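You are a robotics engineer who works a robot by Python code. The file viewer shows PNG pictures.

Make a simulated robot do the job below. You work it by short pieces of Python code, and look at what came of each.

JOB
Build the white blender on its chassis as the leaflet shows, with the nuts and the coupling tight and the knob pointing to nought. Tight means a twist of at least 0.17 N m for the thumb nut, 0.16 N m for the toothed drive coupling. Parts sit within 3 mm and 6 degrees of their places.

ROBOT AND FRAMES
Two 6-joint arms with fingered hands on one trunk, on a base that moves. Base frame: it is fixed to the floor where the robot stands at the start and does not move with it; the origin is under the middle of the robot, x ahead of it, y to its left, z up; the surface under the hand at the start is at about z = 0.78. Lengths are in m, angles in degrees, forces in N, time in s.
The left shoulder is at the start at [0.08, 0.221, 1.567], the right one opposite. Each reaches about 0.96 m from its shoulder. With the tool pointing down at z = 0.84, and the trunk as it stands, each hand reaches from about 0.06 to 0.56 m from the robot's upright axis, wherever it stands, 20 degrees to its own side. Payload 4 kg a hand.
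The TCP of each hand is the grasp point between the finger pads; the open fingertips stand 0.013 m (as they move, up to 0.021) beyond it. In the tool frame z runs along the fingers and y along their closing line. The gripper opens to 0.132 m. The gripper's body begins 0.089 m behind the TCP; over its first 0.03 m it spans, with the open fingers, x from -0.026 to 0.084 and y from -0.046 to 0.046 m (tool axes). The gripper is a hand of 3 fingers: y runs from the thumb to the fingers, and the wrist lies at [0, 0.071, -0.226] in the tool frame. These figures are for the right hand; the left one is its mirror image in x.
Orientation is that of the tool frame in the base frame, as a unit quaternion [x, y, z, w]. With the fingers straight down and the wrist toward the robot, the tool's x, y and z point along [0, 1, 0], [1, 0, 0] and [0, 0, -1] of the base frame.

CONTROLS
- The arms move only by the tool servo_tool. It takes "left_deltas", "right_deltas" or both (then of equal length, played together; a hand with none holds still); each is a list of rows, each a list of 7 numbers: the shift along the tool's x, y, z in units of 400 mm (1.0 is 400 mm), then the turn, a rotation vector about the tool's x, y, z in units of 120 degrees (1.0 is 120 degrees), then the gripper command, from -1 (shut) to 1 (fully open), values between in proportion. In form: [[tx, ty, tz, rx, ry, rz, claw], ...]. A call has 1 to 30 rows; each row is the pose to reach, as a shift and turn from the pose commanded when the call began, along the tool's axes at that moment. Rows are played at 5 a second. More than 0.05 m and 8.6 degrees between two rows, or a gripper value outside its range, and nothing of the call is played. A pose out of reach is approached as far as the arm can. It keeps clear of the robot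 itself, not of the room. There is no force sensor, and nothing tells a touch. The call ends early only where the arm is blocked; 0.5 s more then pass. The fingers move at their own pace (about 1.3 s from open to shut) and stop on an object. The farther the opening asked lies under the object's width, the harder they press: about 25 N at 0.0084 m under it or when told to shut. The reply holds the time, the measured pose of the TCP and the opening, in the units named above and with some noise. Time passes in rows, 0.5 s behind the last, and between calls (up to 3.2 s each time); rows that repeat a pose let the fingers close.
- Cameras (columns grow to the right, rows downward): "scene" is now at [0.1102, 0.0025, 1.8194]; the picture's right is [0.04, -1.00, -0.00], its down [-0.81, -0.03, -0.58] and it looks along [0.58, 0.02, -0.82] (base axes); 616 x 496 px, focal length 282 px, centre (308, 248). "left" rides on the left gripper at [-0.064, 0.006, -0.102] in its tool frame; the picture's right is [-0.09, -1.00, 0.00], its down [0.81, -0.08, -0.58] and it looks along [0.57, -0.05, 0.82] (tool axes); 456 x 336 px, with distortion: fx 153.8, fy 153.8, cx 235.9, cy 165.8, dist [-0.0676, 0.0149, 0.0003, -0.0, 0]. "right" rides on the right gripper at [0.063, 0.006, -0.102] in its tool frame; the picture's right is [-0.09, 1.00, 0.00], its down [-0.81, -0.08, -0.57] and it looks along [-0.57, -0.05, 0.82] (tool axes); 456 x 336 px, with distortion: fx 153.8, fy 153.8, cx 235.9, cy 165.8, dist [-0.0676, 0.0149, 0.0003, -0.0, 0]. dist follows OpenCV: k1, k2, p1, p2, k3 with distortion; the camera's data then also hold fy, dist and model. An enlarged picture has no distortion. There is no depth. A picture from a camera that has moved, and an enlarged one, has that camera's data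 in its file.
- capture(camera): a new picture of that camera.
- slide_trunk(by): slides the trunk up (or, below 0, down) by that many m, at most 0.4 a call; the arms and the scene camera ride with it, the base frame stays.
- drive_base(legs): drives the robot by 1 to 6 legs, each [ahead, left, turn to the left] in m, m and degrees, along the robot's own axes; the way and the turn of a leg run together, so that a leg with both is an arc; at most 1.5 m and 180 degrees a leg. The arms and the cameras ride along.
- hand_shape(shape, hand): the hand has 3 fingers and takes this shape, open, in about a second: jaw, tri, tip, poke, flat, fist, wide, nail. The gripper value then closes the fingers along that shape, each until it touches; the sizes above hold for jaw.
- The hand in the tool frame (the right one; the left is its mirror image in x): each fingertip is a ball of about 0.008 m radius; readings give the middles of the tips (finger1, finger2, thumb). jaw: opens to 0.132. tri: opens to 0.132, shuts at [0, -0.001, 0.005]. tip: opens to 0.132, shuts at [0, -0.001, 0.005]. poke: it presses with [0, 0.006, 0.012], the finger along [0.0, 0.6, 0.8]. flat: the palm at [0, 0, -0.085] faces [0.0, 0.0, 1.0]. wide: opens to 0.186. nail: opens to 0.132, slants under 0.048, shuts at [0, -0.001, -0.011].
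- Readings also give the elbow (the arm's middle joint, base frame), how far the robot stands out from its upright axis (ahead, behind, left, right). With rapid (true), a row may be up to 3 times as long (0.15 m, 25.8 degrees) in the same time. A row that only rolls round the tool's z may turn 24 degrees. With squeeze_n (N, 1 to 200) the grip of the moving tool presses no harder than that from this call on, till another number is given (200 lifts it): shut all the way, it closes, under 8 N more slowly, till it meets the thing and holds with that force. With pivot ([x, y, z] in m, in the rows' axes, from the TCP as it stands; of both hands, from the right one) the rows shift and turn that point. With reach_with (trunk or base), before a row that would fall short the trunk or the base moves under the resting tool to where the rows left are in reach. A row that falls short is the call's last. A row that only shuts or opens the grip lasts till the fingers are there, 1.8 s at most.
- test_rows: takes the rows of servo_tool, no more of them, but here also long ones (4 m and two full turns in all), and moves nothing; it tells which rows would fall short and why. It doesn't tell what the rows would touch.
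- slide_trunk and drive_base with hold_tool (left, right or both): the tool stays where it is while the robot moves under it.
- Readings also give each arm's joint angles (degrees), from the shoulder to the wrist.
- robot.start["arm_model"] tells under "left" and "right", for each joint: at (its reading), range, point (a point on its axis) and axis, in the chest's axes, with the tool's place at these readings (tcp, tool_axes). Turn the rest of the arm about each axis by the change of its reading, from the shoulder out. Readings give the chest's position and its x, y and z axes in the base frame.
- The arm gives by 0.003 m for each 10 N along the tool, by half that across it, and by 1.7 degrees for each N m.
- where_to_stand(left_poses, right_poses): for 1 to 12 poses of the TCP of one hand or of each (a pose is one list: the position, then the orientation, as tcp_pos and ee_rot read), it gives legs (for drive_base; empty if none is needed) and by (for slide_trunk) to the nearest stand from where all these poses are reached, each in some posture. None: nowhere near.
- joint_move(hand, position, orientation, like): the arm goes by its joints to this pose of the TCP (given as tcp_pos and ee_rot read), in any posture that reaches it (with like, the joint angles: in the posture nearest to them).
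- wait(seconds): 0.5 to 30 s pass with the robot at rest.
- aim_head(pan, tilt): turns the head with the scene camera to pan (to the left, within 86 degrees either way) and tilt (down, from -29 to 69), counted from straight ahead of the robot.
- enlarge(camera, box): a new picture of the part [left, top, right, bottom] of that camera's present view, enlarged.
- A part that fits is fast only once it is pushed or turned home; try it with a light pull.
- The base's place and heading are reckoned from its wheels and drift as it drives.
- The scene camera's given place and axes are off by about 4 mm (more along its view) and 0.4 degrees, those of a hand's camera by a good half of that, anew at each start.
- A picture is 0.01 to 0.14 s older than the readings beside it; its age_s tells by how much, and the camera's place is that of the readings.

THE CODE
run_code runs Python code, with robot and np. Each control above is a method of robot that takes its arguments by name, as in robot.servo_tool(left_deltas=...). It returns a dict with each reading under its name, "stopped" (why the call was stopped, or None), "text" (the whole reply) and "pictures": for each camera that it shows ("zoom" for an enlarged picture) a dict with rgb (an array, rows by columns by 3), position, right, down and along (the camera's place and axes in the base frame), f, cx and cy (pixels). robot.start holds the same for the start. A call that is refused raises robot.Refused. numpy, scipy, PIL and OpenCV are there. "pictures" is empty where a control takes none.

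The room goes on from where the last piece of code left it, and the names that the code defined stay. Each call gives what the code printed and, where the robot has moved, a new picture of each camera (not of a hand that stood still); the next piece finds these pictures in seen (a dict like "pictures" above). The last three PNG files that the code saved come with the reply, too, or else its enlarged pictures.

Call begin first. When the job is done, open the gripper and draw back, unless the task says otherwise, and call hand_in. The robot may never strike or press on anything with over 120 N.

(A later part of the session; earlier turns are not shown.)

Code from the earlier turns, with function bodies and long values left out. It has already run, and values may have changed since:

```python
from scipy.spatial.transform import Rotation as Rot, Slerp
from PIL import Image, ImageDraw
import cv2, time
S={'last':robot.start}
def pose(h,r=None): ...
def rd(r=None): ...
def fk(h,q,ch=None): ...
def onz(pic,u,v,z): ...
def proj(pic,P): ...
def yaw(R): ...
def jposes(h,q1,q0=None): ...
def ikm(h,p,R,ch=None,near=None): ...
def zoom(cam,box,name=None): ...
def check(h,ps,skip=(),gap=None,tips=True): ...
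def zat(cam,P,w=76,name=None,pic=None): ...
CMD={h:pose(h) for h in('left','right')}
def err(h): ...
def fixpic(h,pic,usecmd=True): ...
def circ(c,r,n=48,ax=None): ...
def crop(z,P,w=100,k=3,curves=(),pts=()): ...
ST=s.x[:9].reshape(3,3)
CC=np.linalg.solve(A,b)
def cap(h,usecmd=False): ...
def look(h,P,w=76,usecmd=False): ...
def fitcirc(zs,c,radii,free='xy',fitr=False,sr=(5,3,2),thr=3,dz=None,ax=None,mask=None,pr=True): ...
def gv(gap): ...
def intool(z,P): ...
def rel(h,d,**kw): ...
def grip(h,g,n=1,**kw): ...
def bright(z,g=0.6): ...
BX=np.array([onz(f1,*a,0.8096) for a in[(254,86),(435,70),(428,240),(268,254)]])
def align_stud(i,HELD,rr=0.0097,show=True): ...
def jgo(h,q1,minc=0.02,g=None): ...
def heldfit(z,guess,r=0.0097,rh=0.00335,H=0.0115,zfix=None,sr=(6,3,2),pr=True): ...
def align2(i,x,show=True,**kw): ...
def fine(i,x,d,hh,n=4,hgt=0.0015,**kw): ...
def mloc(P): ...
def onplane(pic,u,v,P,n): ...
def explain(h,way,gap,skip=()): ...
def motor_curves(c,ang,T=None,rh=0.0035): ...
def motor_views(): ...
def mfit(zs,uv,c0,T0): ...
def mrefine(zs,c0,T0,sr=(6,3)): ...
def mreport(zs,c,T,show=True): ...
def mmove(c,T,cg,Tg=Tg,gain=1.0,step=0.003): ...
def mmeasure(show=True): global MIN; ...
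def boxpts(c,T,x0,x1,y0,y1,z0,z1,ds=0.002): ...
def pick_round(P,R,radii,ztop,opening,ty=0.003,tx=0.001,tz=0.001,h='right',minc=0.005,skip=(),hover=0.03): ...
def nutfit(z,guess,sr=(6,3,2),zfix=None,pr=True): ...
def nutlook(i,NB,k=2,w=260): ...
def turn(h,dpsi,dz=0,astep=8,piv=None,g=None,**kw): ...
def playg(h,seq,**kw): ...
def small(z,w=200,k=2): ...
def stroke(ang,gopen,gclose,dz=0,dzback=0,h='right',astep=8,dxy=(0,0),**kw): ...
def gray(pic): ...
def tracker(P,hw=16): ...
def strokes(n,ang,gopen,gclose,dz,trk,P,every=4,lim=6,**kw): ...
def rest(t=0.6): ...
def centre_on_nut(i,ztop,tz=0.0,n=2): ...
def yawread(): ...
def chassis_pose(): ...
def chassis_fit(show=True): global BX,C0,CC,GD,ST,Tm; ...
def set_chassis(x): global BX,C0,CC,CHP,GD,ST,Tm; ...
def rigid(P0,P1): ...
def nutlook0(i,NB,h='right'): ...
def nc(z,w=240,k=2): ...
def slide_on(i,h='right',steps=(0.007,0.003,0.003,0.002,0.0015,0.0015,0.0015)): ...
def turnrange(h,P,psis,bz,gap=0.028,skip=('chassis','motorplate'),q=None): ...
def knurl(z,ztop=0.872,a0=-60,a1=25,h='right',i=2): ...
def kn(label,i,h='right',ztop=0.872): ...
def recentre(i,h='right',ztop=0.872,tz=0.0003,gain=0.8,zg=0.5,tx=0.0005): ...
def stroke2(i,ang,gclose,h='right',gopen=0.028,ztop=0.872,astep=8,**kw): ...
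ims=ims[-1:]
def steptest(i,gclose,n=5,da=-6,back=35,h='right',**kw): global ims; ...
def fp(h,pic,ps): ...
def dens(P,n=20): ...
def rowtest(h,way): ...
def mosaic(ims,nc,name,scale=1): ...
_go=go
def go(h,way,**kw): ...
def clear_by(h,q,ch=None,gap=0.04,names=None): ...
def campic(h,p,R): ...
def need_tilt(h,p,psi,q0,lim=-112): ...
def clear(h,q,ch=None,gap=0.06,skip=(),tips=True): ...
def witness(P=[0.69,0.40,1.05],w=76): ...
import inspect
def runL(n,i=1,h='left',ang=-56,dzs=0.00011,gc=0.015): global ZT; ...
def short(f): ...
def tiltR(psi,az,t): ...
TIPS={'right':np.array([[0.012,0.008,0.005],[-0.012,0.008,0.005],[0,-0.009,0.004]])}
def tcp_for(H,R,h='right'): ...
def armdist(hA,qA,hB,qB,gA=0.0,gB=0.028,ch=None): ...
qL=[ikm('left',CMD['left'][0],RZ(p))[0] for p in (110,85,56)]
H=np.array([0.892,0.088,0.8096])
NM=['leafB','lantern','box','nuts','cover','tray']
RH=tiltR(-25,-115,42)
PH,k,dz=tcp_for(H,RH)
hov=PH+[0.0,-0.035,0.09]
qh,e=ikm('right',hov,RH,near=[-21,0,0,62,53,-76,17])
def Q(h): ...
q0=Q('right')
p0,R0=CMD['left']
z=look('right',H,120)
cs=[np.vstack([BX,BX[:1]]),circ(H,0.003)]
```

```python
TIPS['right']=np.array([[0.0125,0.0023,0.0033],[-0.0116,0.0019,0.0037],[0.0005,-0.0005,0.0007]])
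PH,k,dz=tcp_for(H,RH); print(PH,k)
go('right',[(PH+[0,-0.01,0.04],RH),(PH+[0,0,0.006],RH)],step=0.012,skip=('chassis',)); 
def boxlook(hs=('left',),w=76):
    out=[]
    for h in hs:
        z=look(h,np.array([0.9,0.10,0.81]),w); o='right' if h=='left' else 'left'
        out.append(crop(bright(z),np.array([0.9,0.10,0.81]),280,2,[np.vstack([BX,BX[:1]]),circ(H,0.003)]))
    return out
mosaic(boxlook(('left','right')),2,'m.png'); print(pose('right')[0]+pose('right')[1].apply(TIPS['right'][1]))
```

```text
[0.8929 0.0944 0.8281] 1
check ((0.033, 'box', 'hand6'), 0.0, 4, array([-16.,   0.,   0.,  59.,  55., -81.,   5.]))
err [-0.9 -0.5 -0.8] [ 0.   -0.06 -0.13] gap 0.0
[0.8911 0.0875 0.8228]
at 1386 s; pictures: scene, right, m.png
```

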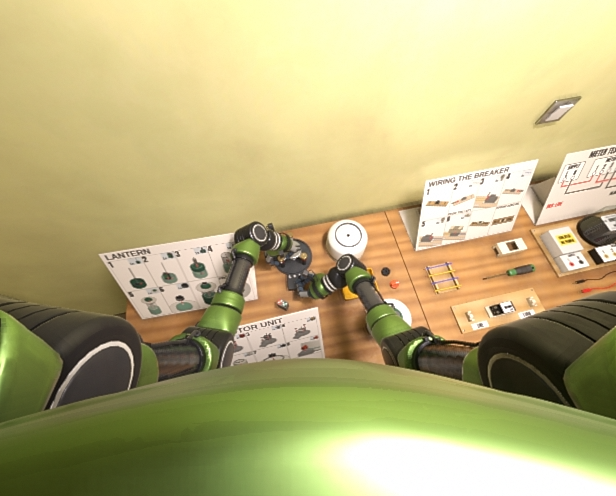

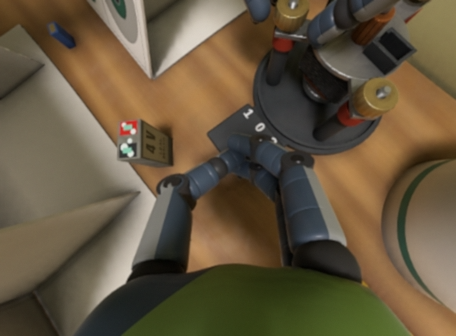

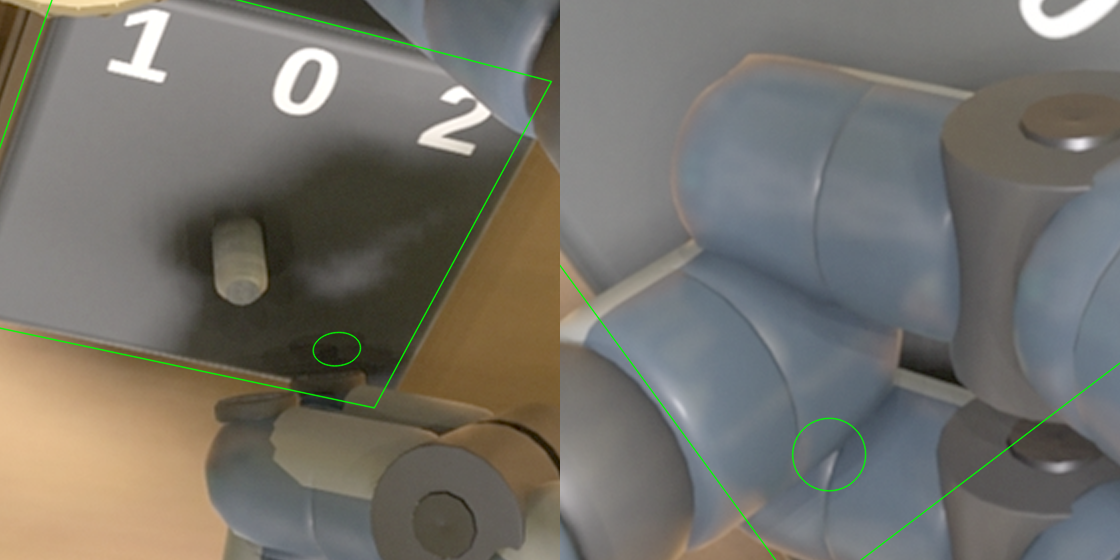

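```python
z=look('left',np.array([0.9,0.10,0.81]),76); uv0=proj(z,np.array([[0.9,0.10,0.81]]))[0]
def uvc(x,y): return uv0+ (np.array([x,y])-280)/2
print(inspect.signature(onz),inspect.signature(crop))
b=onz(z,*uvc(237,236),0.8096) if len(inspect.signature(onz).parameters)==4 else onz(z,uvc(237,236),0.8096); print(b)
for zz in (0.818,0.82,0.822,0.824,0.826):
    print(zz,(proj(z,np.array([[b[0],b[1],zz]]))[0]-uv0)*2+280)
p,R=pose('right'); print(p+R.apply(TIPS['right']))
```

```text
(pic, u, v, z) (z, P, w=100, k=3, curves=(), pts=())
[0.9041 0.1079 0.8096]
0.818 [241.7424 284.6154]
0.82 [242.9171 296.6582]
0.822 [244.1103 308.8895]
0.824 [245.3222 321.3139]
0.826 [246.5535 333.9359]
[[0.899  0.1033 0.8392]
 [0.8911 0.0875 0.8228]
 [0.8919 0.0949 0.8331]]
at 1386 s; pictures: 1752_zoom.png
```

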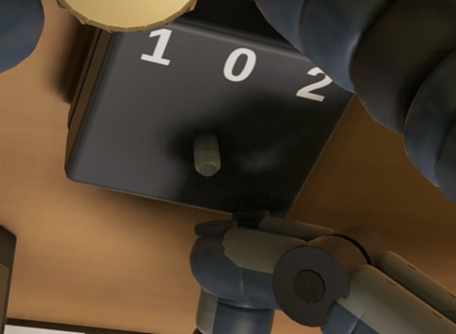

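```python
def tipuv(h='left',i=1):
    z=look(h,ST[i]); c,_=fitcirc([bright(z)],np.r_[ST[i][:2],0.872],[0.0105,0.0035],sr=(20,10,5,3),pr=False); return (intool(z,c)*1000).round(2)
print(tipuv())
for s in (0.004,0.002,0.002,0.0015,0.0015):
    r=rel('right',[0,0,-s],step=0.001,free=False,quiet=True); print(CMD['right'][0],*err('right'),tipuv(),r['right_fingertips'])
    if err('right')[0][2]>3: break
mosaic(boxlook(('left','right')),2,'m.png')
```

```text
[-1.38  2.81 -0.42]
[0.8926 0.0942 0.8298] [ 0.  -0.3  0.7] [-0.09 -0.1  -0.12] [-1.67  3.66 -0.38] [[0.0125, 0.0026, 0.0029], [-0.0114, 0.0019, 0.0037], [0.0005, -0.0005, 0.0007]]
[0.8926 0.0942 0.8278] [ 1.2 -0.2  1.9] [-0.09 -0.1  -0.12] [-1.73  3.65 -0.33] [[0.0125, 0.0026, 0.0029], [-0.0124, 0.0015, 0.0033], [0.0005, -0.0005, 0.0007]]
[0.8926 0.0942 0.8258] [ 0.6 -1.2  4.1] [-0.19 -0.21 -0.01] [-1.8   3.7  -0.34] [[0.0125, 0.0026, 0.0029], [-0.0116, 0.0005, 0.0031], [0.0001, 0.0007, 0.0022]]
at 1391 s; pictures: scene, right, m.png
```

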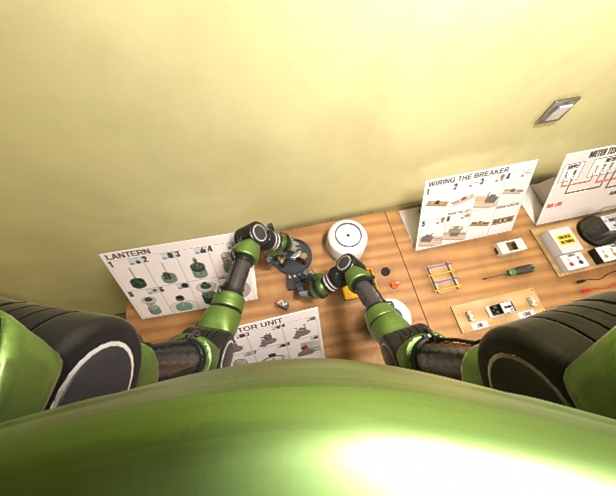

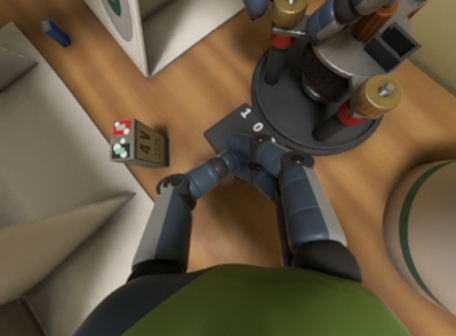

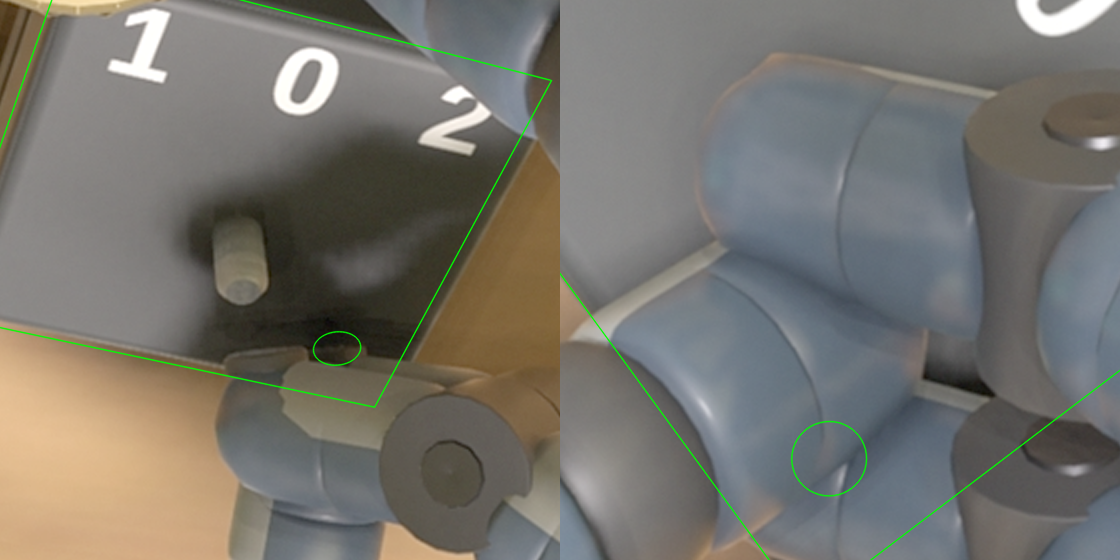

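```python
def tighten(i,h,gclose=0.011,sq=22,n=7,da=-7,back=0):
    global ims
    p0,R0=CMD[h]; playg(h,[(p0,R0,gv(0.028))]*2)
    if back: turn(h,back)
    rest(0.5)
    d=recentre(i,h,tx=0.0005 if h=='right' else -0.0005,tz=0.0005); p0,R0=CMD[h]; p0=p0+d
    playg(h,[(p0,R0,gv(0.028))]*3); rest(0.4); d=recentre(i,h,tx=0.0005 if h=='right' else -0.0005,tz=0.0005); p0=p0+d
    r=playg(h,[(p0,R0,gv(0.028))]*3+[(p0,R0,gv(gclose))]*5,squeeze_n=sq); ims=[]; kn('c',i,h); print(r[h+'_fingertips'])
    for k in range(n):
        r=turn(h,da); z=kn('t%d'%(k+1),i,h); print('   ',r[h+'_fingertips'])
    mosaic(ims,2,'m.png',1.5); return z
z=tighten(1,'left'); print(err('right'))
```

```text
nut in tool [-1.5  2.8 -0.2] [0.9773 0.1595 0.872 ]
  nut in tool [0.8 1.5 0.7] [0.9767 0.1598 0.872 ]
c [0.7 1.3 0.7] [ 0.03 -0.19  0.06] [-0.9  3.   0.8]
[[-0.0119, 0.0161, 0.0048], [0.0114, 0.0138, 0.0041], [-0.0001, -0.0149, 0.0034]]
t1 [0.4 1.3 0.6] [ 0.02 -0.19  0.14] [-0.8  2.5  0.7]
    [[-0.0119, 0.0161, 0.0048], [0.0114, 0.0138, 0.0041], [-0.0001, -0.0149, 0.0034]]
t2 [0.1 2.3 0.6] [ 0.01 -0.19  0.24] [-1.3  2.4  0.5]
    [[-0.0119, 0.0161, 0.0048], [0.0118, 0.0126, 0.0038], [0.0005, -0.014, 0.0038]]
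t3 [-0.   2.4  0.7] [ 0.12 -0.2   0.59] [-0.9  2.5  0.7]
    [[-0.0119, 0.0161, 0.0048], [0.0118, 0.0126, 0.0038], [0.0005, -0.014, 0.0038]]
t4 [-0.4  1.7  1.1] [ 0.12 -0.09  0.48] [-1.8  2.9  1.3]
    [[-0.0119, 0.0161, 0.0048], [0.0118, 0.0126, 0.0038], [0.0005, -0.014, 0.0038]]
t5 [-0.3  1.8  1. ] [-0.1   0.05  0.45] [-0.8  3.   0.8]
    [[-0.0119, 0.0161, 0.0048], [0.0118, 0.0126, 0.0038], [0.0005, -0.014, 0.0038]]
t6 [-1.   1.5 -0.6] [0.02 0.03 0.23] [-1.4  3.2  0.1]
    [[-0.0119, 0.0161, 0.0048], [0.0118, 0.0126, 0.0038], [0.0005, -0.014, 0.0038]]
t7 [-1.   1.8 -0.6] [-0.09  0.06  0.62] [-1.3  3.1  0.3]
    [[-0.0119, 0.0161, 0.0048], [0.0118, 0.0126, 0.0038], [0.0005, -0.014, 0.0038]]
(array([ 0.7, -1.1,  4. ]), array([-0.19, -0.21, -0.01]))
at 1404 s; pictures: scene, left, m.png
```

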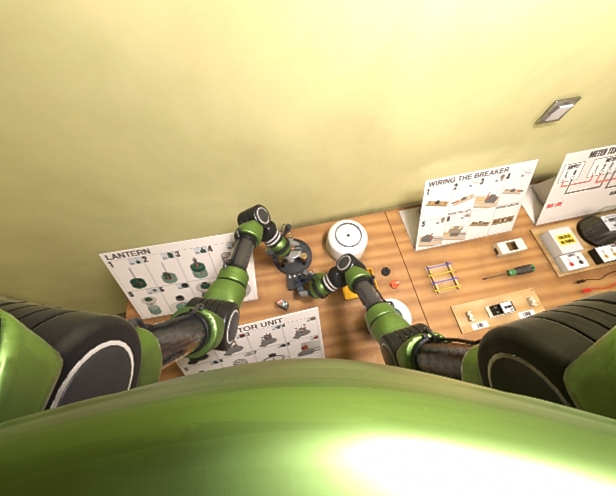

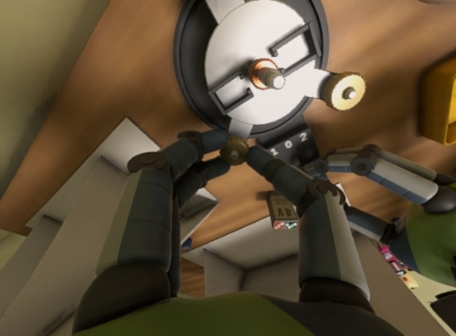

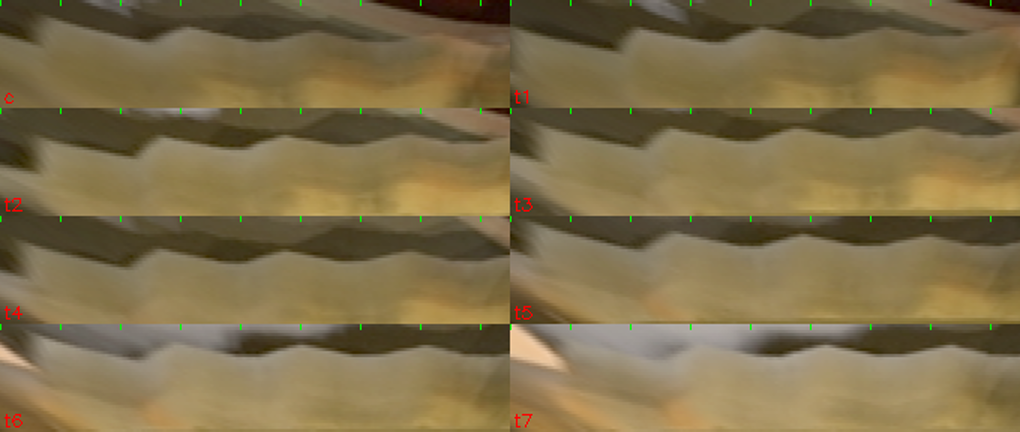

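```python
def ortho(z,P,cam,hw=0.016,res=0.0001):
    g=np.arange(-hw,hw,res); X,Y=np.meshgrid(g,g); W=np.c_[X.ravel()+P[0],Y.ravel()+P[1],np.full(X.size,P[2])]
    uv=proj(z,W).astype('float32'); G=cv2.cvtColor(z['rgb'].astype('uint8'),cv2.COLOR_RGB2GRAY).astype('float32')
    return cv2.remap(G,uv[:,0].reshape(X.shape),uv[:,1].reshape(X.shape),cv2.INTER_CUBIC)
def marks(h,Ps): return [look(h,P) for P in Ps]
def rezoom(h,z0):
    pass
print(short(zat)); print(short(zoom)); print(short(fixpic)); print(short(yawread))
```

```text
pic copy to_boo to L1 pop_to robot capture + NULL|self cam ('camera',) call_k 'pictures' binary cam binary pic proj + NULL pic np array + NULL|self P float call call 0 binary unpack u, v pic 'rgb' binary shape None 2 binary unpack H, W w, H * W / hh min + NULL max + NULL u, w 2 / - 0 call W, w - call l min + NULL max + NULL v, hh 2 / - 0 call H, hh - call t zoom + NULL cam, l t, l w + t, hh + build_ name call return
robot enlarge + NULL|self cam, box get_it x swap build_ swap get_it to L2 x int + NULL round + NULL x call call list_a to L1 end_fo pop_to swap x ('camera', 'box') call_k r, r 'pictures' binary 'zoom' binary z name to_boo to L3 z Z name store_ z return swap pop_to swap x rerais
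h pic h pic build_ <code object fp at 0x7f1d117a4850, file "code33", line 51> make_f closure fp pic fp pose + NULL h call call build_ usecmd to_boo to L1 fp CMD h binary call build_ to L2 build_ + L fuse + NULL L call F corr + NULL F XCAL h binary call q Rot from_matrix + NULL|self Tcam + NULL F call 1 binary call MOUNT h binary 1 binary inv + NULL|self call * Rt, F 'position' binary Rt apply + NULL|self MOUNT h binary 0 binary call - Rt build_ q 'tool' store_ q return
robot capture + NULL|self 'right' ('camera',) call_k 'pictures' binary 'right' binary pic Rot from_matrix + NULL|self Tcam + NULL pic call 1 binary call MOUNT 'right' binary 1 binary inv + NULL|self call * Rc pose + NULL 'right' call 1 binary Rc build_ get_it R swap build_ swap get_it to L2 R round + NULL float + NULL np degrees + NULL|self R CMD 'right' binary 1 binary inv + NULL|self call * as_rotvec + NULL|self call call 2 binary call 2 call list_a to L1 end_fo pop_to swap R return swap pop_to swap R rerais
at 1404 s; pictures: none, as the robot has not moved
```

```python
def rays(z,uv):
    d=np.outer((uv[:,0]-z['cx'])/z['f'],z['right'])+np.outer((uv[:,1]-z['cy'])/z['f'],z['down'])+np.array(z['along']); return d/np.linalg.norm(d,axis=1)[:,None]
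def dyaw(z0,z1):
    "yaw of the camera from picture z0 to z1 (same box), degrees, + = counter-clockwise"
    g0,g1=[cv2.GaussianBlur(cv2.cvtColor(z['rgb'].astype('uint8'),cv2.COLOR_RGB2GRAY),(0,0),1.2) for z in (z0,z1)]
    g1=np.clip(g1.astype(float)*g0.mean()/g1.mean(),0,255).astype('uint8')
    p=cv2.goodFeaturesToTrack(g0,80,0.03,10); q,st,_=cv2.calcOpticalFlowPyrLK(g0,g1,p,None,winSize=(25,25),maxLevel=3)
    p=p[st[:,0]==1,0]; q=q[st[:,0]==1,0]; a=rays(z0,p); b=rays(z0,q); keep=a[:,2]>-0.55
    a=a[keep]; b=b[keep]
    d=np.degrees(np.arctan2(a[:,1],a[:,0])-np.arctan2(b[:,1],b[:,0])); d=(d+180)%360-180
    return np.percentile(d,[25,50,75]).round(3),len(d),np.degrees(np.median(a[:,2]-b[:,2])).round(3),np.median(a[:,2]).round(2)
BOXF=[380,222,456,278]
z0=zoom('left',BOXF); z0b=zoom('left',BOXF); print('still',dyaw(z0,z0b))
p0,R0=CMD['left']; playg('left',[(p0,R0,gv(0.028))]*3); rest(0.8)
z1=zoom('left',BOXF); print('release',dyaw(z0,z1),err('left'))
mosaic([z0['rgb'],z1['rgb']],2,'m.png')
```

```text
still (array([-0.001,  0.   ,  0.001]), 60, np.float64(-0.0), np.float64(-0.26))
release (array([-0.282, -0.251, -0.178]), 57, np.float64(0.023), np.float64(-0.26)) (array([0.5, 1.2, 1.6]), array([-0.28,  0.23,  0.26]))
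at 1406 s; pictures: scene, left, m.png
```

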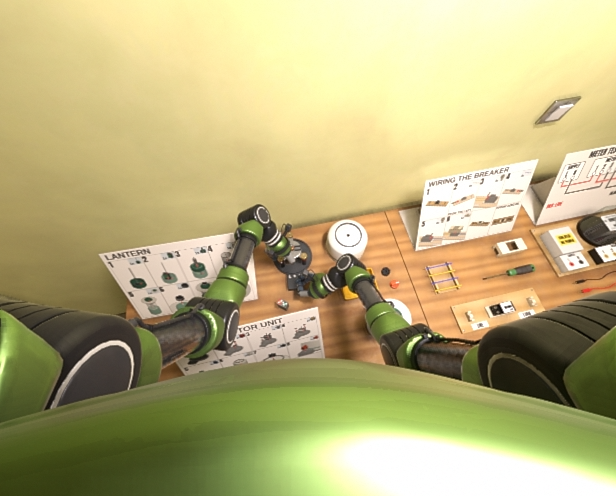

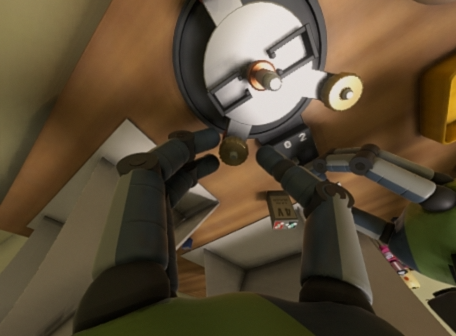

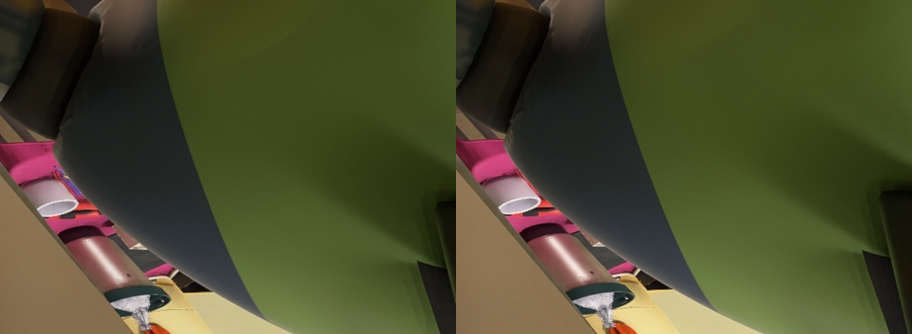

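```python
def springback(h,box,show=True):
    z0=zoom(h,box); p0,R0=CMD[h]; playg(h,[(p0,R0,gv(0.028))]*3); rest(0.8); z1=zoom(h,box)
    g0,g1=[cv2.GaussianBlur(cv2.cvtColor(z['rgb'].astype('uint8'),cv2.COLOR_RGB2GRAY),(0,0),1.2) for z in (z0,z1)]
    g1=np.clip(g1.astype(float)*g0.mean()/g1.mean(),0,255).astype('uint8')
    p=cv2.goodFeaturesToTrack(g0,30,0.02,28); q,st,_=cv2.calcOpticalFlowPyrLK(g0,g1,p,None,winSize=(21,21),maxLevel=3)
    p=p[:,0]; q=q[:,0]; a=rays(z0,p); b=rays(z0,q); d=np.degrees(np.arctan2(a[:,1],a[:,0])-np.arctan2(b[:,1],b[:,0])); d=(d+180)%360-180
    im=cv2.resize(z0['rgb'].astype('uint8'),None,fx=2,fy=2)
    for pp,dd in zip(p,d): cv2.putText(im,'%.2f'%dd,(int(pp[0]*2),int(pp[1]*2)),0,0.5,(0,255,255),1)
    Image.fromarray(im).save('sb.png'); print('springback',np.percentile(d,[25,50,75]).round(3),'tilt',np.degrees(np.median(a[:,2]-b[:,2])).round(3))
z=tighten(1,'left',gclose=0.009,sq=25,back=49); springback('left',[350,225,426,281]); print(err('right'))
```

```text
nut in tool [-1.3  1.6 -0. ] [0.9774 0.1592 0.872 ]
  nut in tool [-0.3  2.8  1.4] [0.977  0.1596 0.872 ]
c [0.  0.3 1. ] [-0.14  0.13  0.17] [-0.4  2.5  0.9]
[[-0.0118, 0.0137, 0.005], [0.0121, 0.0143, 0.0035], [0.0006, -0.0142, 0.003]]
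t1 [-0.1  0.2  1.1] [-0.11  0.03  0.25] [-1.   3.4  0.5]
    [[-0.0118, 0.0137, 0.005], [0.0117, 0.0144, 0.0049], [0.0004, -0.0125, 0.0028]]
t2 [-0.6  1.1 -0.5] [-0.    0.15  0.36] [-1.7  3.2 -0.2]
    [[-0.0122, 0.0149, 0.0045], [0.0121, 0.0132, 0.0048], [-0.0004, -0.014, 0.0036]]
t3 [-0.6  1.1 -0.5] [0.13 0.15 0.25] [-1.1  2.7  0. ]
    [[-0.0122, 0.0149, 0.0045], [0.0121, 0.0132, 0.0048], [-0.0004, -0.014, 0.0036]]
t4 [-0.7  0.5  0.6] [0.14 0.14 0.13] [-0.4  3.   0.9]
    [[-0.0122, 0.0149, 0.0045], [0.0121, 0.0132, 0.0048], [-0.0004, -0.014, 0.0036]]
t5 [-0.9  0.7  0.5] [-0.32  0.08  0.09] [-0.7  3.2  0.7]
    [[-0.0119, 0.0165, 0.0048], [0.0121, 0.0111, 0.0041], [-0.0004, -0.014, 0.0036]]
t6 [-1.7  0.4 -0.2] [-0.14 -0.17  0.21] [-1.1  3.4  0.3]
    [[-0.0115, 0.0152, 0.0055], [0.0121, 0.0111, 0.0041], [0.0002, -0.0138, 0.0042]]
t7 [-1.6  2.5 -0.4] [0.02 0.03 0.51] [-1.8  3.4 -0. ]
    [[-0.0122, 0.0167, 0.0054], [0.0119, 0.0104, 0.0047], [0.0002, -0.0138, 0.0042]]
springback [-0.14  -0.095  0.018] tilt -0.028
(array([-0.1,  0.8,  0.8]), array([-0.24,  0.06,  0.01]))
at 1431 s; pictures: scene, m.png, sb.png
```

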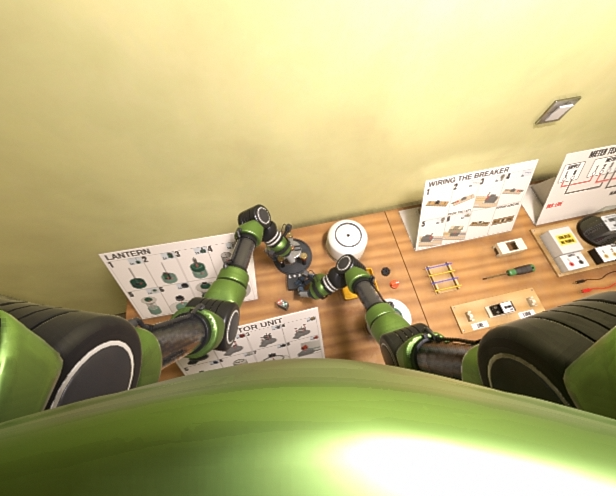

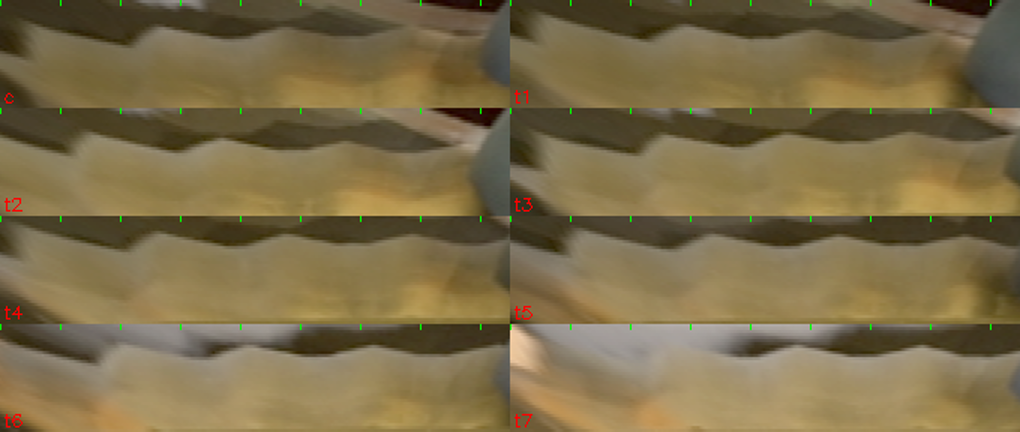

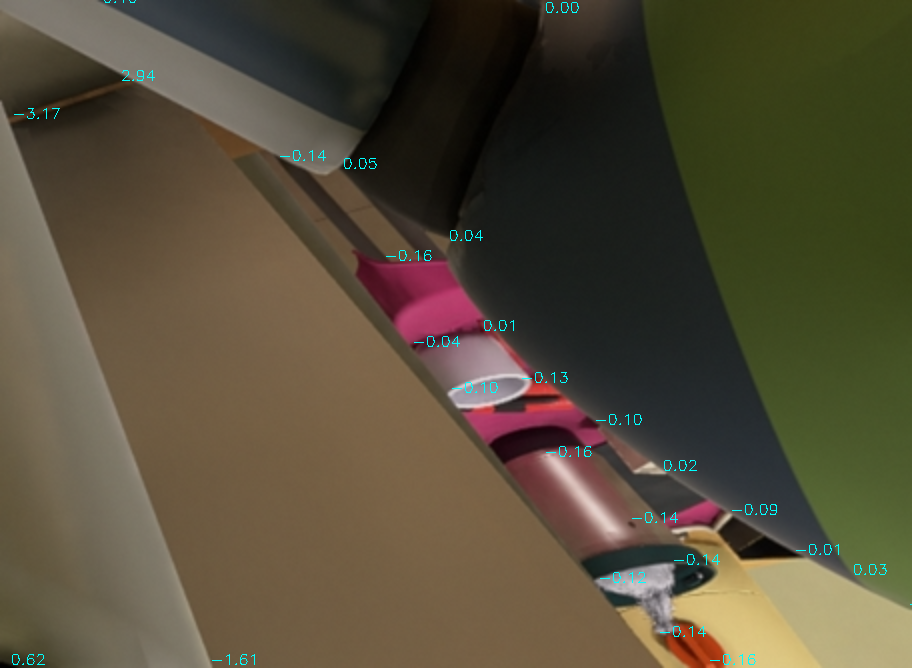

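```python
rd(); print(S['last']['right_fingertips'], CMD['right'][0])
a=boxlook(('left','right')); 
z=look('right',CC if len(CC)==3 else np.r_[CC,0.85],200); 
mosaic(a,2,'m.png'); print(tipuv())
```

```text
left [0.975, 0.1567, 0.8734] [0.265, 0.964, -0.001, 0.001] gap 0.0288 jaw J [-8.2, 10.0, 0.0, 65.6, 36.6, -92.7, 63.4]
right [0.8925, 0.095, 0.8266] [0.788, 0.502, 0.301, -0.191] gap 0.0 jaw J [-16.6, 1.2, 0.0, 56.7, 55.4, -79.3, 3.7]
t 1431.2 stopped None base [0.5104, 0.0582, -0.0] chest [0.5118, 0.0596, 1.5839] trunk [-0.838, 0.002]
[[0.0116, -0.0013, 0.0036], [-0.0124, -0.0063, 0.0006], [-0.0006, 0.0008, 0.0012]] [0.8926 0.0942 0.8258]
[0.07 3.75 1.08]
at 1434 s; pictures: m.png
```

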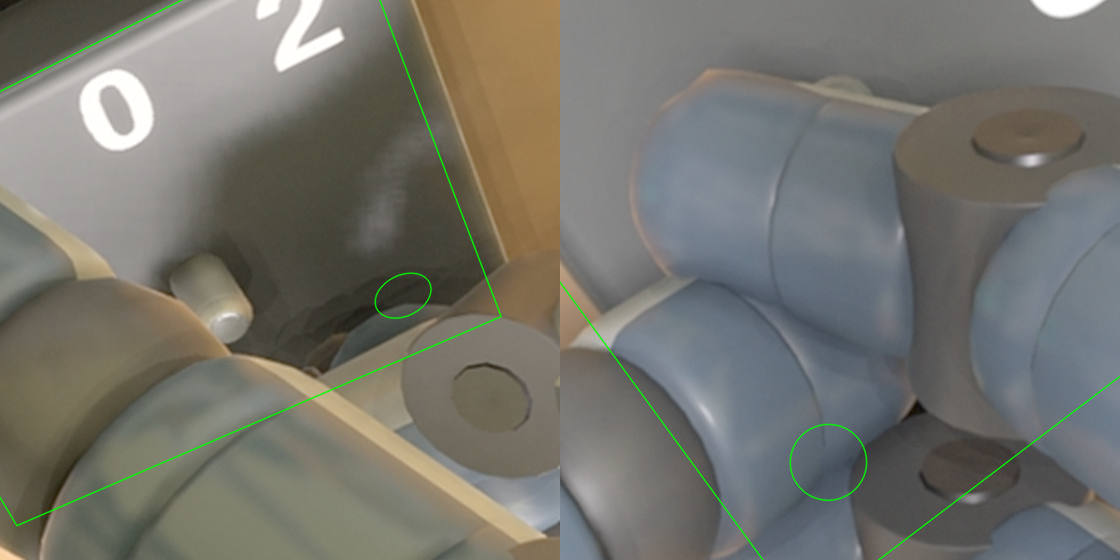

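```python
for s in (0.0015,0.0015):
    r=rel('right',[0,0,-s],step=0.001,free=False,quiet=True); print(CMD['right'][0],*err('right'),r['right_fingertips'])
for k in range(3):
    rest(2); print(*err('right'),S['last']['right_fingertips'])
p,R=pose('right'); print(p+R.apply(np.array(S['last']['right_fingertips'])))
mosaic(boxlook(('left','right')),2,'m.png')
```

```text
[0.8926 0.0942 0.8243] [ 0.7 -0.6  1.8] [-0.05 -0.08 -0.21] [[0.012, -0.0012, 0.0013], [-0.0126, -0.0065, -0.0007], [0.0003, 0.0028, -0.0006]]
[0.8926 0.0942 0.8228] [ 0.9 -0.7  3.2] [-0.05 -0.08 -0.21] [[0.0117, -0.0011, 0.0028], [-0.0126, -0.0065, -0.0007], [-0.0009, 0.0029, 0.0002]]
[ 0.8 -0.7  3.2] [-0.05 -0.08 -0.21] [[0.0117, -0.0011, 0.0028], [-0.0126, -0.0065, -0.0007], [-0.0003, 0.0035, 0.0004]]
[ 0.9 -0.7  3.1] [-0.05 -0.08 -0.21] [[0.0117, -0.0011, 0.0028], [-0.0126, -0.0065, -0.0007], [-0.0003, 0.0035, 0.0004]]
[ 0.6 -0.7  3.3] [-0.05 -0.08 -0.21] [[0.0117, -0.0011, 0.0028], [-0.0126, -0.0065, -0.0007], [0.0003, 0.0034, 0.0013]]
[[0.8967 0.1035 0.8318]
 [0.8831 0.0874 0.8182]
 [0.8967 0.093  0.8253]]
at 1445 s; pictures: scene, m.png
```

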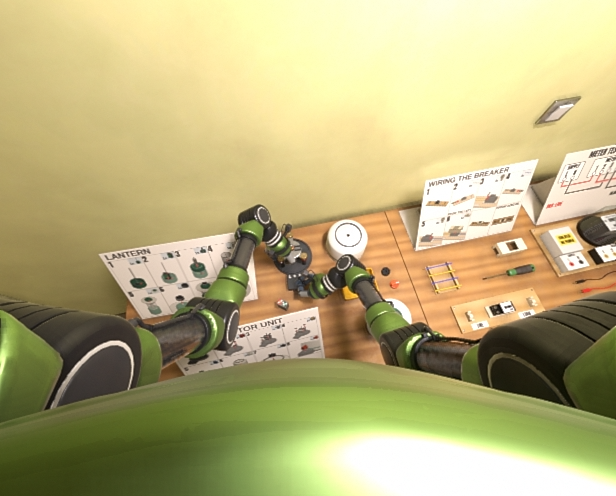

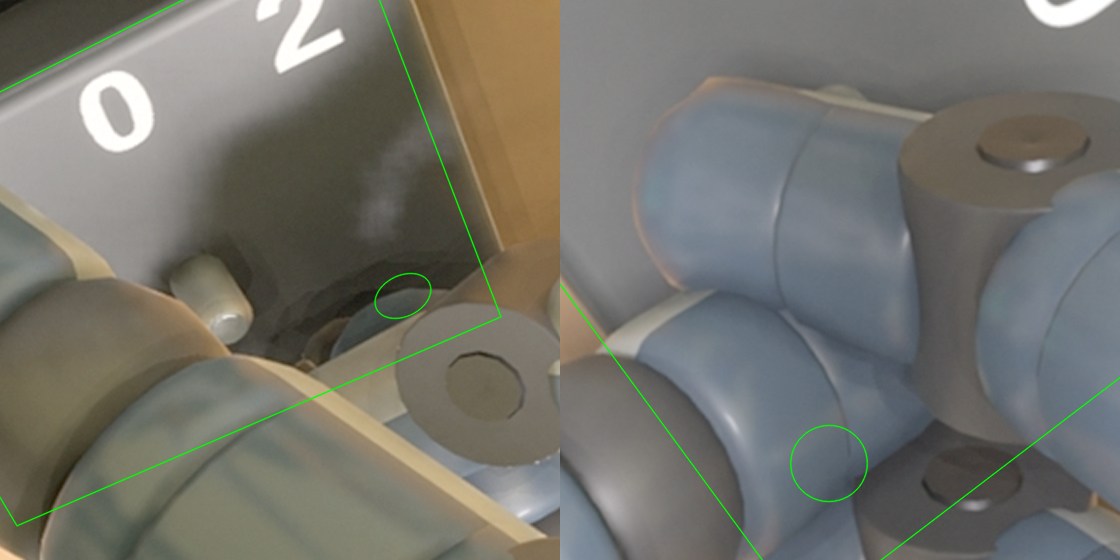

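```python
def yawof(zref,z,pts):
    g0,g1=[cv2.GaussianBlur(cv2.cvtColor(k['rgb'].astype('uint8'),cv2.COLOR_RGB2GRAY),(0,0),1.2) for k in (zref,z)]
    p=np.array(pts,'float32')[:,None]; q,st,_=cv2.calcOpticalFlowPyrLK(g0,g1,p,None,winSize=(21,21),maxLevel=2)
    a=rays(zref,p[:,0]); b=rays(zref,q[:,0]); d=np.degrees(np.arctan2(a[:,1],a[:,0])-np.arctan2(b[:,1],b[:,0])); return (d+180)%360-180
def pull(h,i,gclose,sq,ang,box,pts,astep=8,tz=0.0005,tx=None,ty=0,ts=(0.5,1,2),ztop=0.872):
    global ims
    tx=(0.0005 if h=='right' else -0.0005) if tx is None else tx
    p0,R0=CMD[h]; playg(h,[(p0,R0,gv(0.028))]*2); turn(h,-ang); rest(0.5)
    for k in range(2):
        d=recentre(i,h,ztop,tx=tx,tz=tz,zg=0.3); p0,R0=CMD[h]; playg(h,[(p0+d,R0,gv(0.028))]*3); 
    p0,R0=CMD[h]; r=playg(h,[(p0,R0,gv(gclose))]*5,squeeze_n=sq); ims=[]; kn('c',i,h); print(r[h+'_fingertips'])
    r=turn(h,ang,astep=astep); Zs=[zoom(h,box)]; print(r[h+'_fingertips'],*err(h))
    for t in ts: rest(t); Zs.append(zoom(h,box))
    kn('end',i,h); p0,R0=CMD[h]; playg(h,[(p0,R0,gv(0.028))]*3); rest(0.8); zr=zoom(h,box); kn('rel',i,h)
    print('torque Nm',[round(float(np.median(yawof(zr,z,pts)))/1.7,3) for z in Zs], (yawof(zr,Zs[-1],pts)/1.7).round(2))
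    im=zr['rgb'].astype('uint8').copy()
    for p in pts: cv2.circle(im,(int(p[0]),int(p[1])),3,(0,255,255),1)
    Image.fromarray(im).save('sb.png'); mosaic(ims,3,'m.png',1.2)
PTS=[(272,228),(316,260),(338,280),(330,315),(305,290),(250,195),(325,298)]; BOXF=[350,225,426,281]
pull('left',1,0.011,22,-49,BOXF,PTS); print(err('right'))
```

```text
nut in tool [-1.7  3.6  0.8] [0.9776 0.1604 0.872 ]
  nut in tool [-0.5  1.2 -0.2] [0.9779 0.1601 0.872 ]
c [-0.8  0.5 -0.1] [ 0.11  0.06 -0.05] [-0.9  3.  -0.2]
[[-0.0117, 0.0137, 0.0056], [0.0115, 0.0131, 0.0049], [0.0, -0.0139, 0.0039]]
[[-0.0126, 0.0159, 0.0059], [0.0122, 0.0093, 0.0038], [0.0, -0.0139, 0.0039]] [-2.9  1.8  0.1] [0.06 0.14 0.37]
end [-2.9  1.5  0.9] [0.2  0.22 0.26] [-1.4  2.8  0.7]
rel [-0.8 -0.4  2. ] [0.02 0.03 0.26] [0.4 3.  1.2]
torque Nm [0.045, 0.006, -0.002, -0.021] [-0.01 -0.02 -0.02 -0.02 -0.03 -0.03 -0.01]
(array([ 1.2, -0.9,  2.5]), array([-0.15, -0.01, -0.1 ]))
at 1467 s; pictures: scene, sb.png, m.png
```

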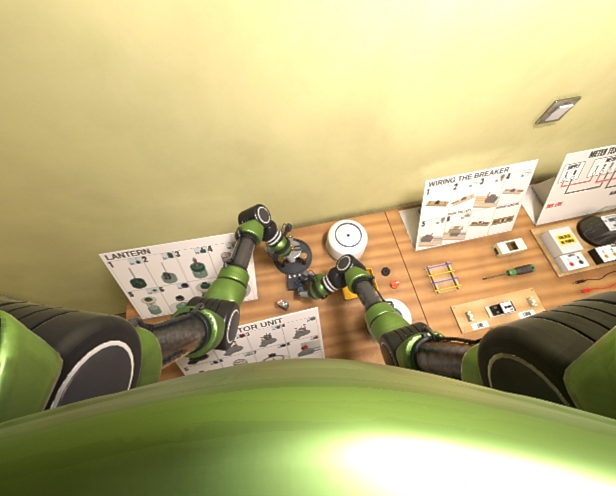

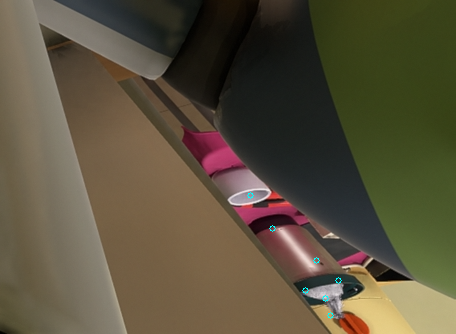

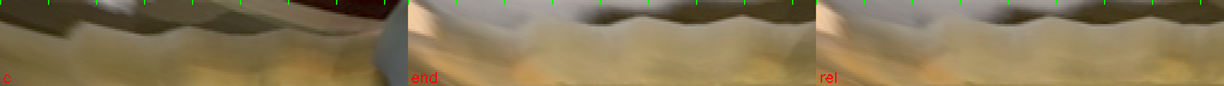

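```python
h='left'; turn(h,25); rest(0.5)
for k in range(2):
    d=recentre(1,h,0.872,tx=-0.0005,tz=0.0005,zg=0.3); p0,R0=CMD[h]; playg(h,[(p0+d,R0,gv(0.028))]*3)
ims_=[]
Pn=np.r_[ST[1][:2],0.868]
for g in (0.028,0.016,0.012,0.008):
    p0,R0=CMD[h]; r=playg(h,[(p0,R0,gv(g))]*5,squeeze_n=25); rest(0.5); print(g,r['left_finger_gap'],r['left_fingertips'],*err(h))
    a=look('left',Pn,60); b=look('right',Pn,50); ims_+=[bright(a)['rgb'].astype('uint8'),bright(b)['rgb'].astype('uint8')]
print(ims_[0].shape,ims_[1].shape)
ims_=[cv2.resize(i,(456,336)) for i in ims_]
mosaic(ims_[0::2]+ims_[1::2],4,'m.png')
```

```text
nut in tool [0.2 1.8 1.4] [0.9771 0.1605 0.872 ]
  nut in tool [0.1 2.8 0.7] [0.9778 0.16   0.872 ]
0.028 0.0283 [[-0.012, 0.022, 0.0053], [0.0118, 0.0219, 0.0044], [-0.0003, -0.0231, 0.0042]] [0.3 0.3 0.9] [-0.22 -0.07  0.04]
0.016 0.0161 [[-0.0122, 0.017, 0.0061], [0.0122, 0.0132, 0.0053], [0.0007, -0.0161, 0.0045]] [0.4 0.8 1. ] [-0.22 -0.07  0.04]
0.012 0.0166 [[-0.0125, 0.0159, 0.0047], [0.012, 0.0137, 0.0047], [0.0, -0.0147, 0.003]] [0.4 0.6 0.7] [-0.23 -0.18  0.04]
0.008 0.016 [[-0.0125, 0.0159, 0.0047], [0.0123, 0.0133, 0.0042], [0.0, -0.0147, 0.003]] [0.4 0.6 0.7] [-0.22 -0.07  0.04]
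(334, 456, 3) (334, 456, 3)
at 1483 s; pictures: scene, left, m.png
```

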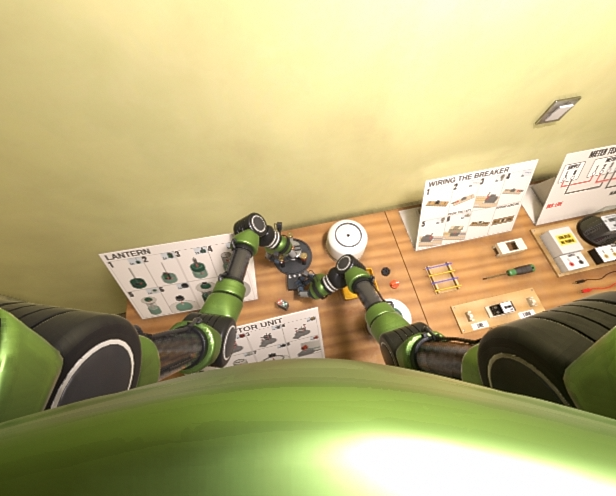

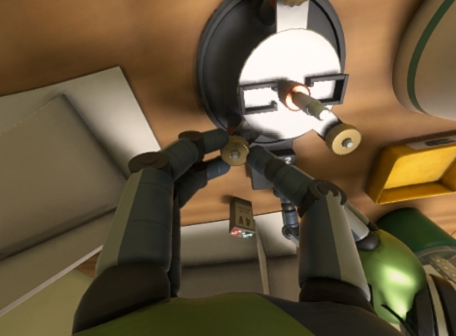

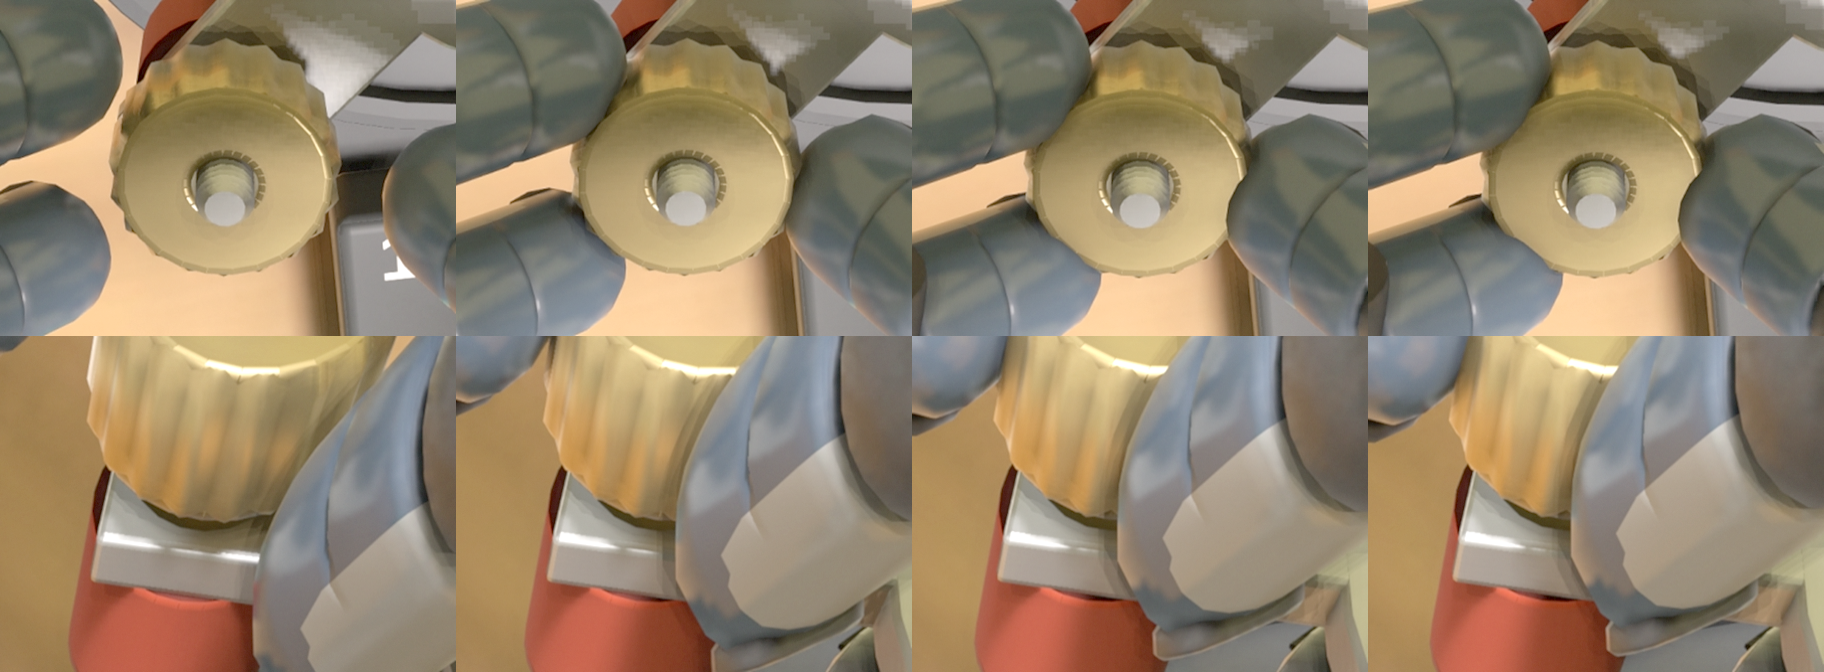

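```python
h='left'; p0,R0=CMD[h]; playg(h,[(p0,R0,gv(0.028))]*3); turn(h,59-yaw(R0)); rest(0.5)
for k in range(2):
    d=recentre(1,h,0.872,tx=-0.0005,tz=0.0005,zg=0.3); p0,R0=CMD[h]; playg(h,[(p0+d,R0,gv(0.028))]*3)
p0,R0=CMD[h]; rest(0.5); zr=zoom(h,BOXF)
def meas(tag):
    rest(0.5); z=zoom(h,BOXF); e=err(h)[0]; print(tag,'yaw',np.median(yawof(zr,z,PTS)).round(3),'err tool',R0.inv().apply(e).round(1),'nut',tipuv())
for g,name in ((0.028,'open'),(0.012,'grip')):
    playg(h,[(p0,R0,gv(g))]*5,squeeze_n=22); meas(name+' 0')
    for dx in (-0.002,0,0.002,0):
        playg(h,[(p0+R0.apply([dx,0,0]),R0,gv(g))]*2); meas(name+' %g'%(dx*1000))
playg(h,[(p0,R0,gv(0.028))]*3); meas('released'); print(err('right'))
```

```text
nut in tool [-0.3  3.1  1.1] [0.976  0.1607 0.872 ]
  nut in tool [-1.   1.9 -0.8] [0.9772 0.1605 0.872 ]
open 0 yaw 0.001 err tool [ 0.5  0.4 -0.7] nut [-0.11  2.79  0.54]
open -2 yaw 0.048 err tool [-0.1 -0.7 -1.1] nut [1.88 2.72 1.02]
open 0 yaw 0.002 err tool [0.1 2.1 0.7] nut [-0.76  2.67 -0.72]
open 2 yaw -0.011 err tool [-1.5 -0.4 -1.2] nut [-1.35  3.31  0.6 ]
open 0 yaw 0.009 err tool [-0.2  0.9 -0.6] nut [-0.08  2.44 -0.1 ]
grip 0 yaw -0.012 err tool [-0.2  1.2 -0.4] nut [-0.05  2.19 -0.34]
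grip -2 yaw -0.017 err tool [1.5 1.5 1.1] nut [ 0.74  2.19 -0.39]
grip 0 yaw -0.016 err tool [-0.1  1.6  0.8] nut [ 0.27  2.1  -0.12]
grip 2 yaw -0.02 err tool [-1.9  0.8  0.5] nut [-0.07  2.45  0.4 ]
grip 0 yaw -0.043 err tool [-0.1  0.9  0.7] nut [-0.15  2.4  -0.23]
released yaw -0.006 err tool [ 1.1 -0.2  1. ] nut [-0.63  2.79  0.16]
(array([ 0.9, -1.1,  2.6]), array([-0.2 ,  0.08, -0.08]))
at 1516 s; pictures: scene, left, 2009_zoom.png, 2012_zoom.png, 2014_zoom.png
```

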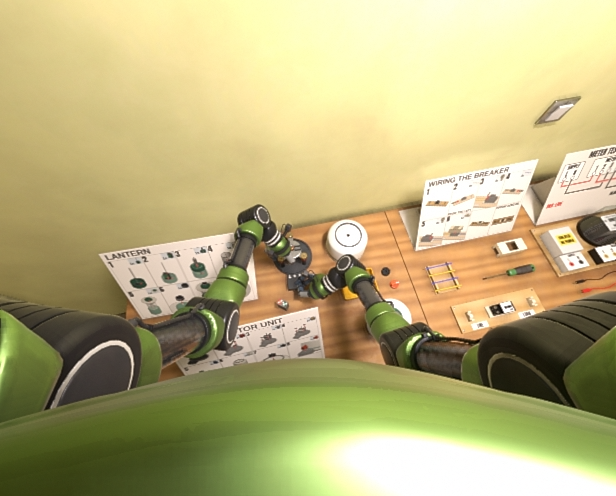

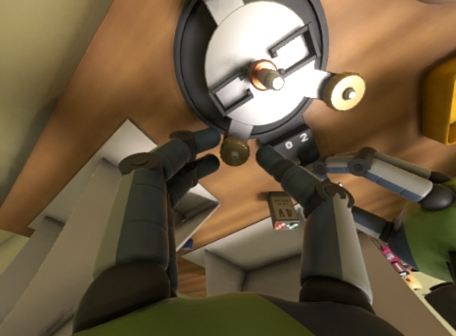

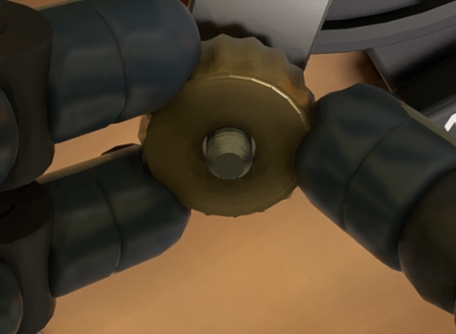

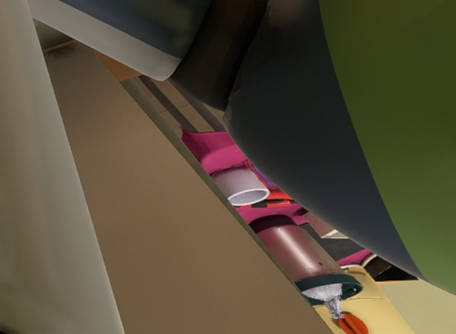

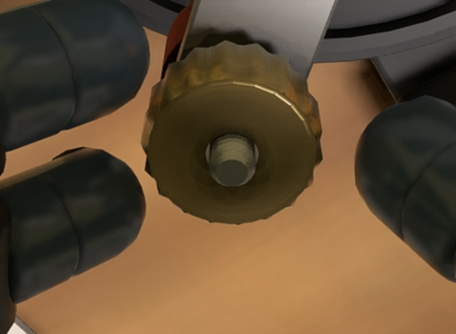

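```python
from scipy.optimize import least_squares
def shots(h,Ps,boxes=None):
    if boxes is None:
        pic=cap(h); boxes=[]
        for P in Ps:
            u,v=proj(pic,np.array([P]))[0]; l=min(max(u-38,0),456-76); t=min(max(v-28,0),336-56); boxes.append([l,t,l+76,t+56])
    return [fixpic(h,zoom(h,b),False) for b in boxes],boxes
def gauge(Z0,Z1,Ps,rad=60,dbg=False):
    obs=[]
    for z0,z1,P in zip(Z0,Z1,Ps):
        g0,g1=[cv2.GaussianBlur(cv2.cvtColor(k['rgb'].astype('uint8'),cv2.COLOR_RGB2GRAY),(0,0),1.0) for k in (z0,z1)]
        uv=proj(z0,np.array([P]))[0]; m=np.zeros_like(g0); cv2.circle(m,(int(uv[0]),int(uv[1])),rad,255,-1)
        if m.sum()==0: continue
        g1=np.clip(g1.astype(float)*g0[m>0].mean()/g1[m>0].mean(),0,255).astype('uint8')
        p=cv2.goodFeaturesToTrack(g0,12,0.05,8,mask=m)
        if p is None: continue
        q,st,_=cv2.calcOpticalFlowPyrLK(g0,g1,p,None,winSize=(25,25),maxLevel=3); d=np.median((q-p)[:,0],0); obs.append((z0,np.array(P),d))
    c=np.array(Z0[0]['tool'][0])
    def res(x):
        Rm=Rot.from_rotvec(np.radians(x[:3])); r=[]
        for z,P,d in obs:
            P2=c+Rm.inv().apply(P-c-x[3:]/1000); r+=list(proj(z,np.array([P2]))[0]-proj(z,np.array([P]))[0]-d)
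        return np.r_[r,x[:2]/0.1*0.3]
    s=least_squares(res,np.zeros(6),loss='soft_l1',f_scale=0.3)
    if dbg: print(s.fun.round(2))
    return s.x,np.sqrt(np.mean(s.fun**2))
MK=[np.array([0.82,0.15,0.845]),ST[0],ST[2],np.array([0.847,0.247,0.783]),np.array([1.018,0.122,0.909])]
h='left'; Z0,bx=shots(h,MK)
mosaic([crop(z,P,110,1,[circ(P,0.002)]) for z,P in zip(Z0,MK)],5,'m.png')
Image.fromarray(cap(h)['rgb'].astype('uint8')).resize((912,672)).save('sb.png')
```

```text
at 1518 s; pictures: m.png, sb.png
```

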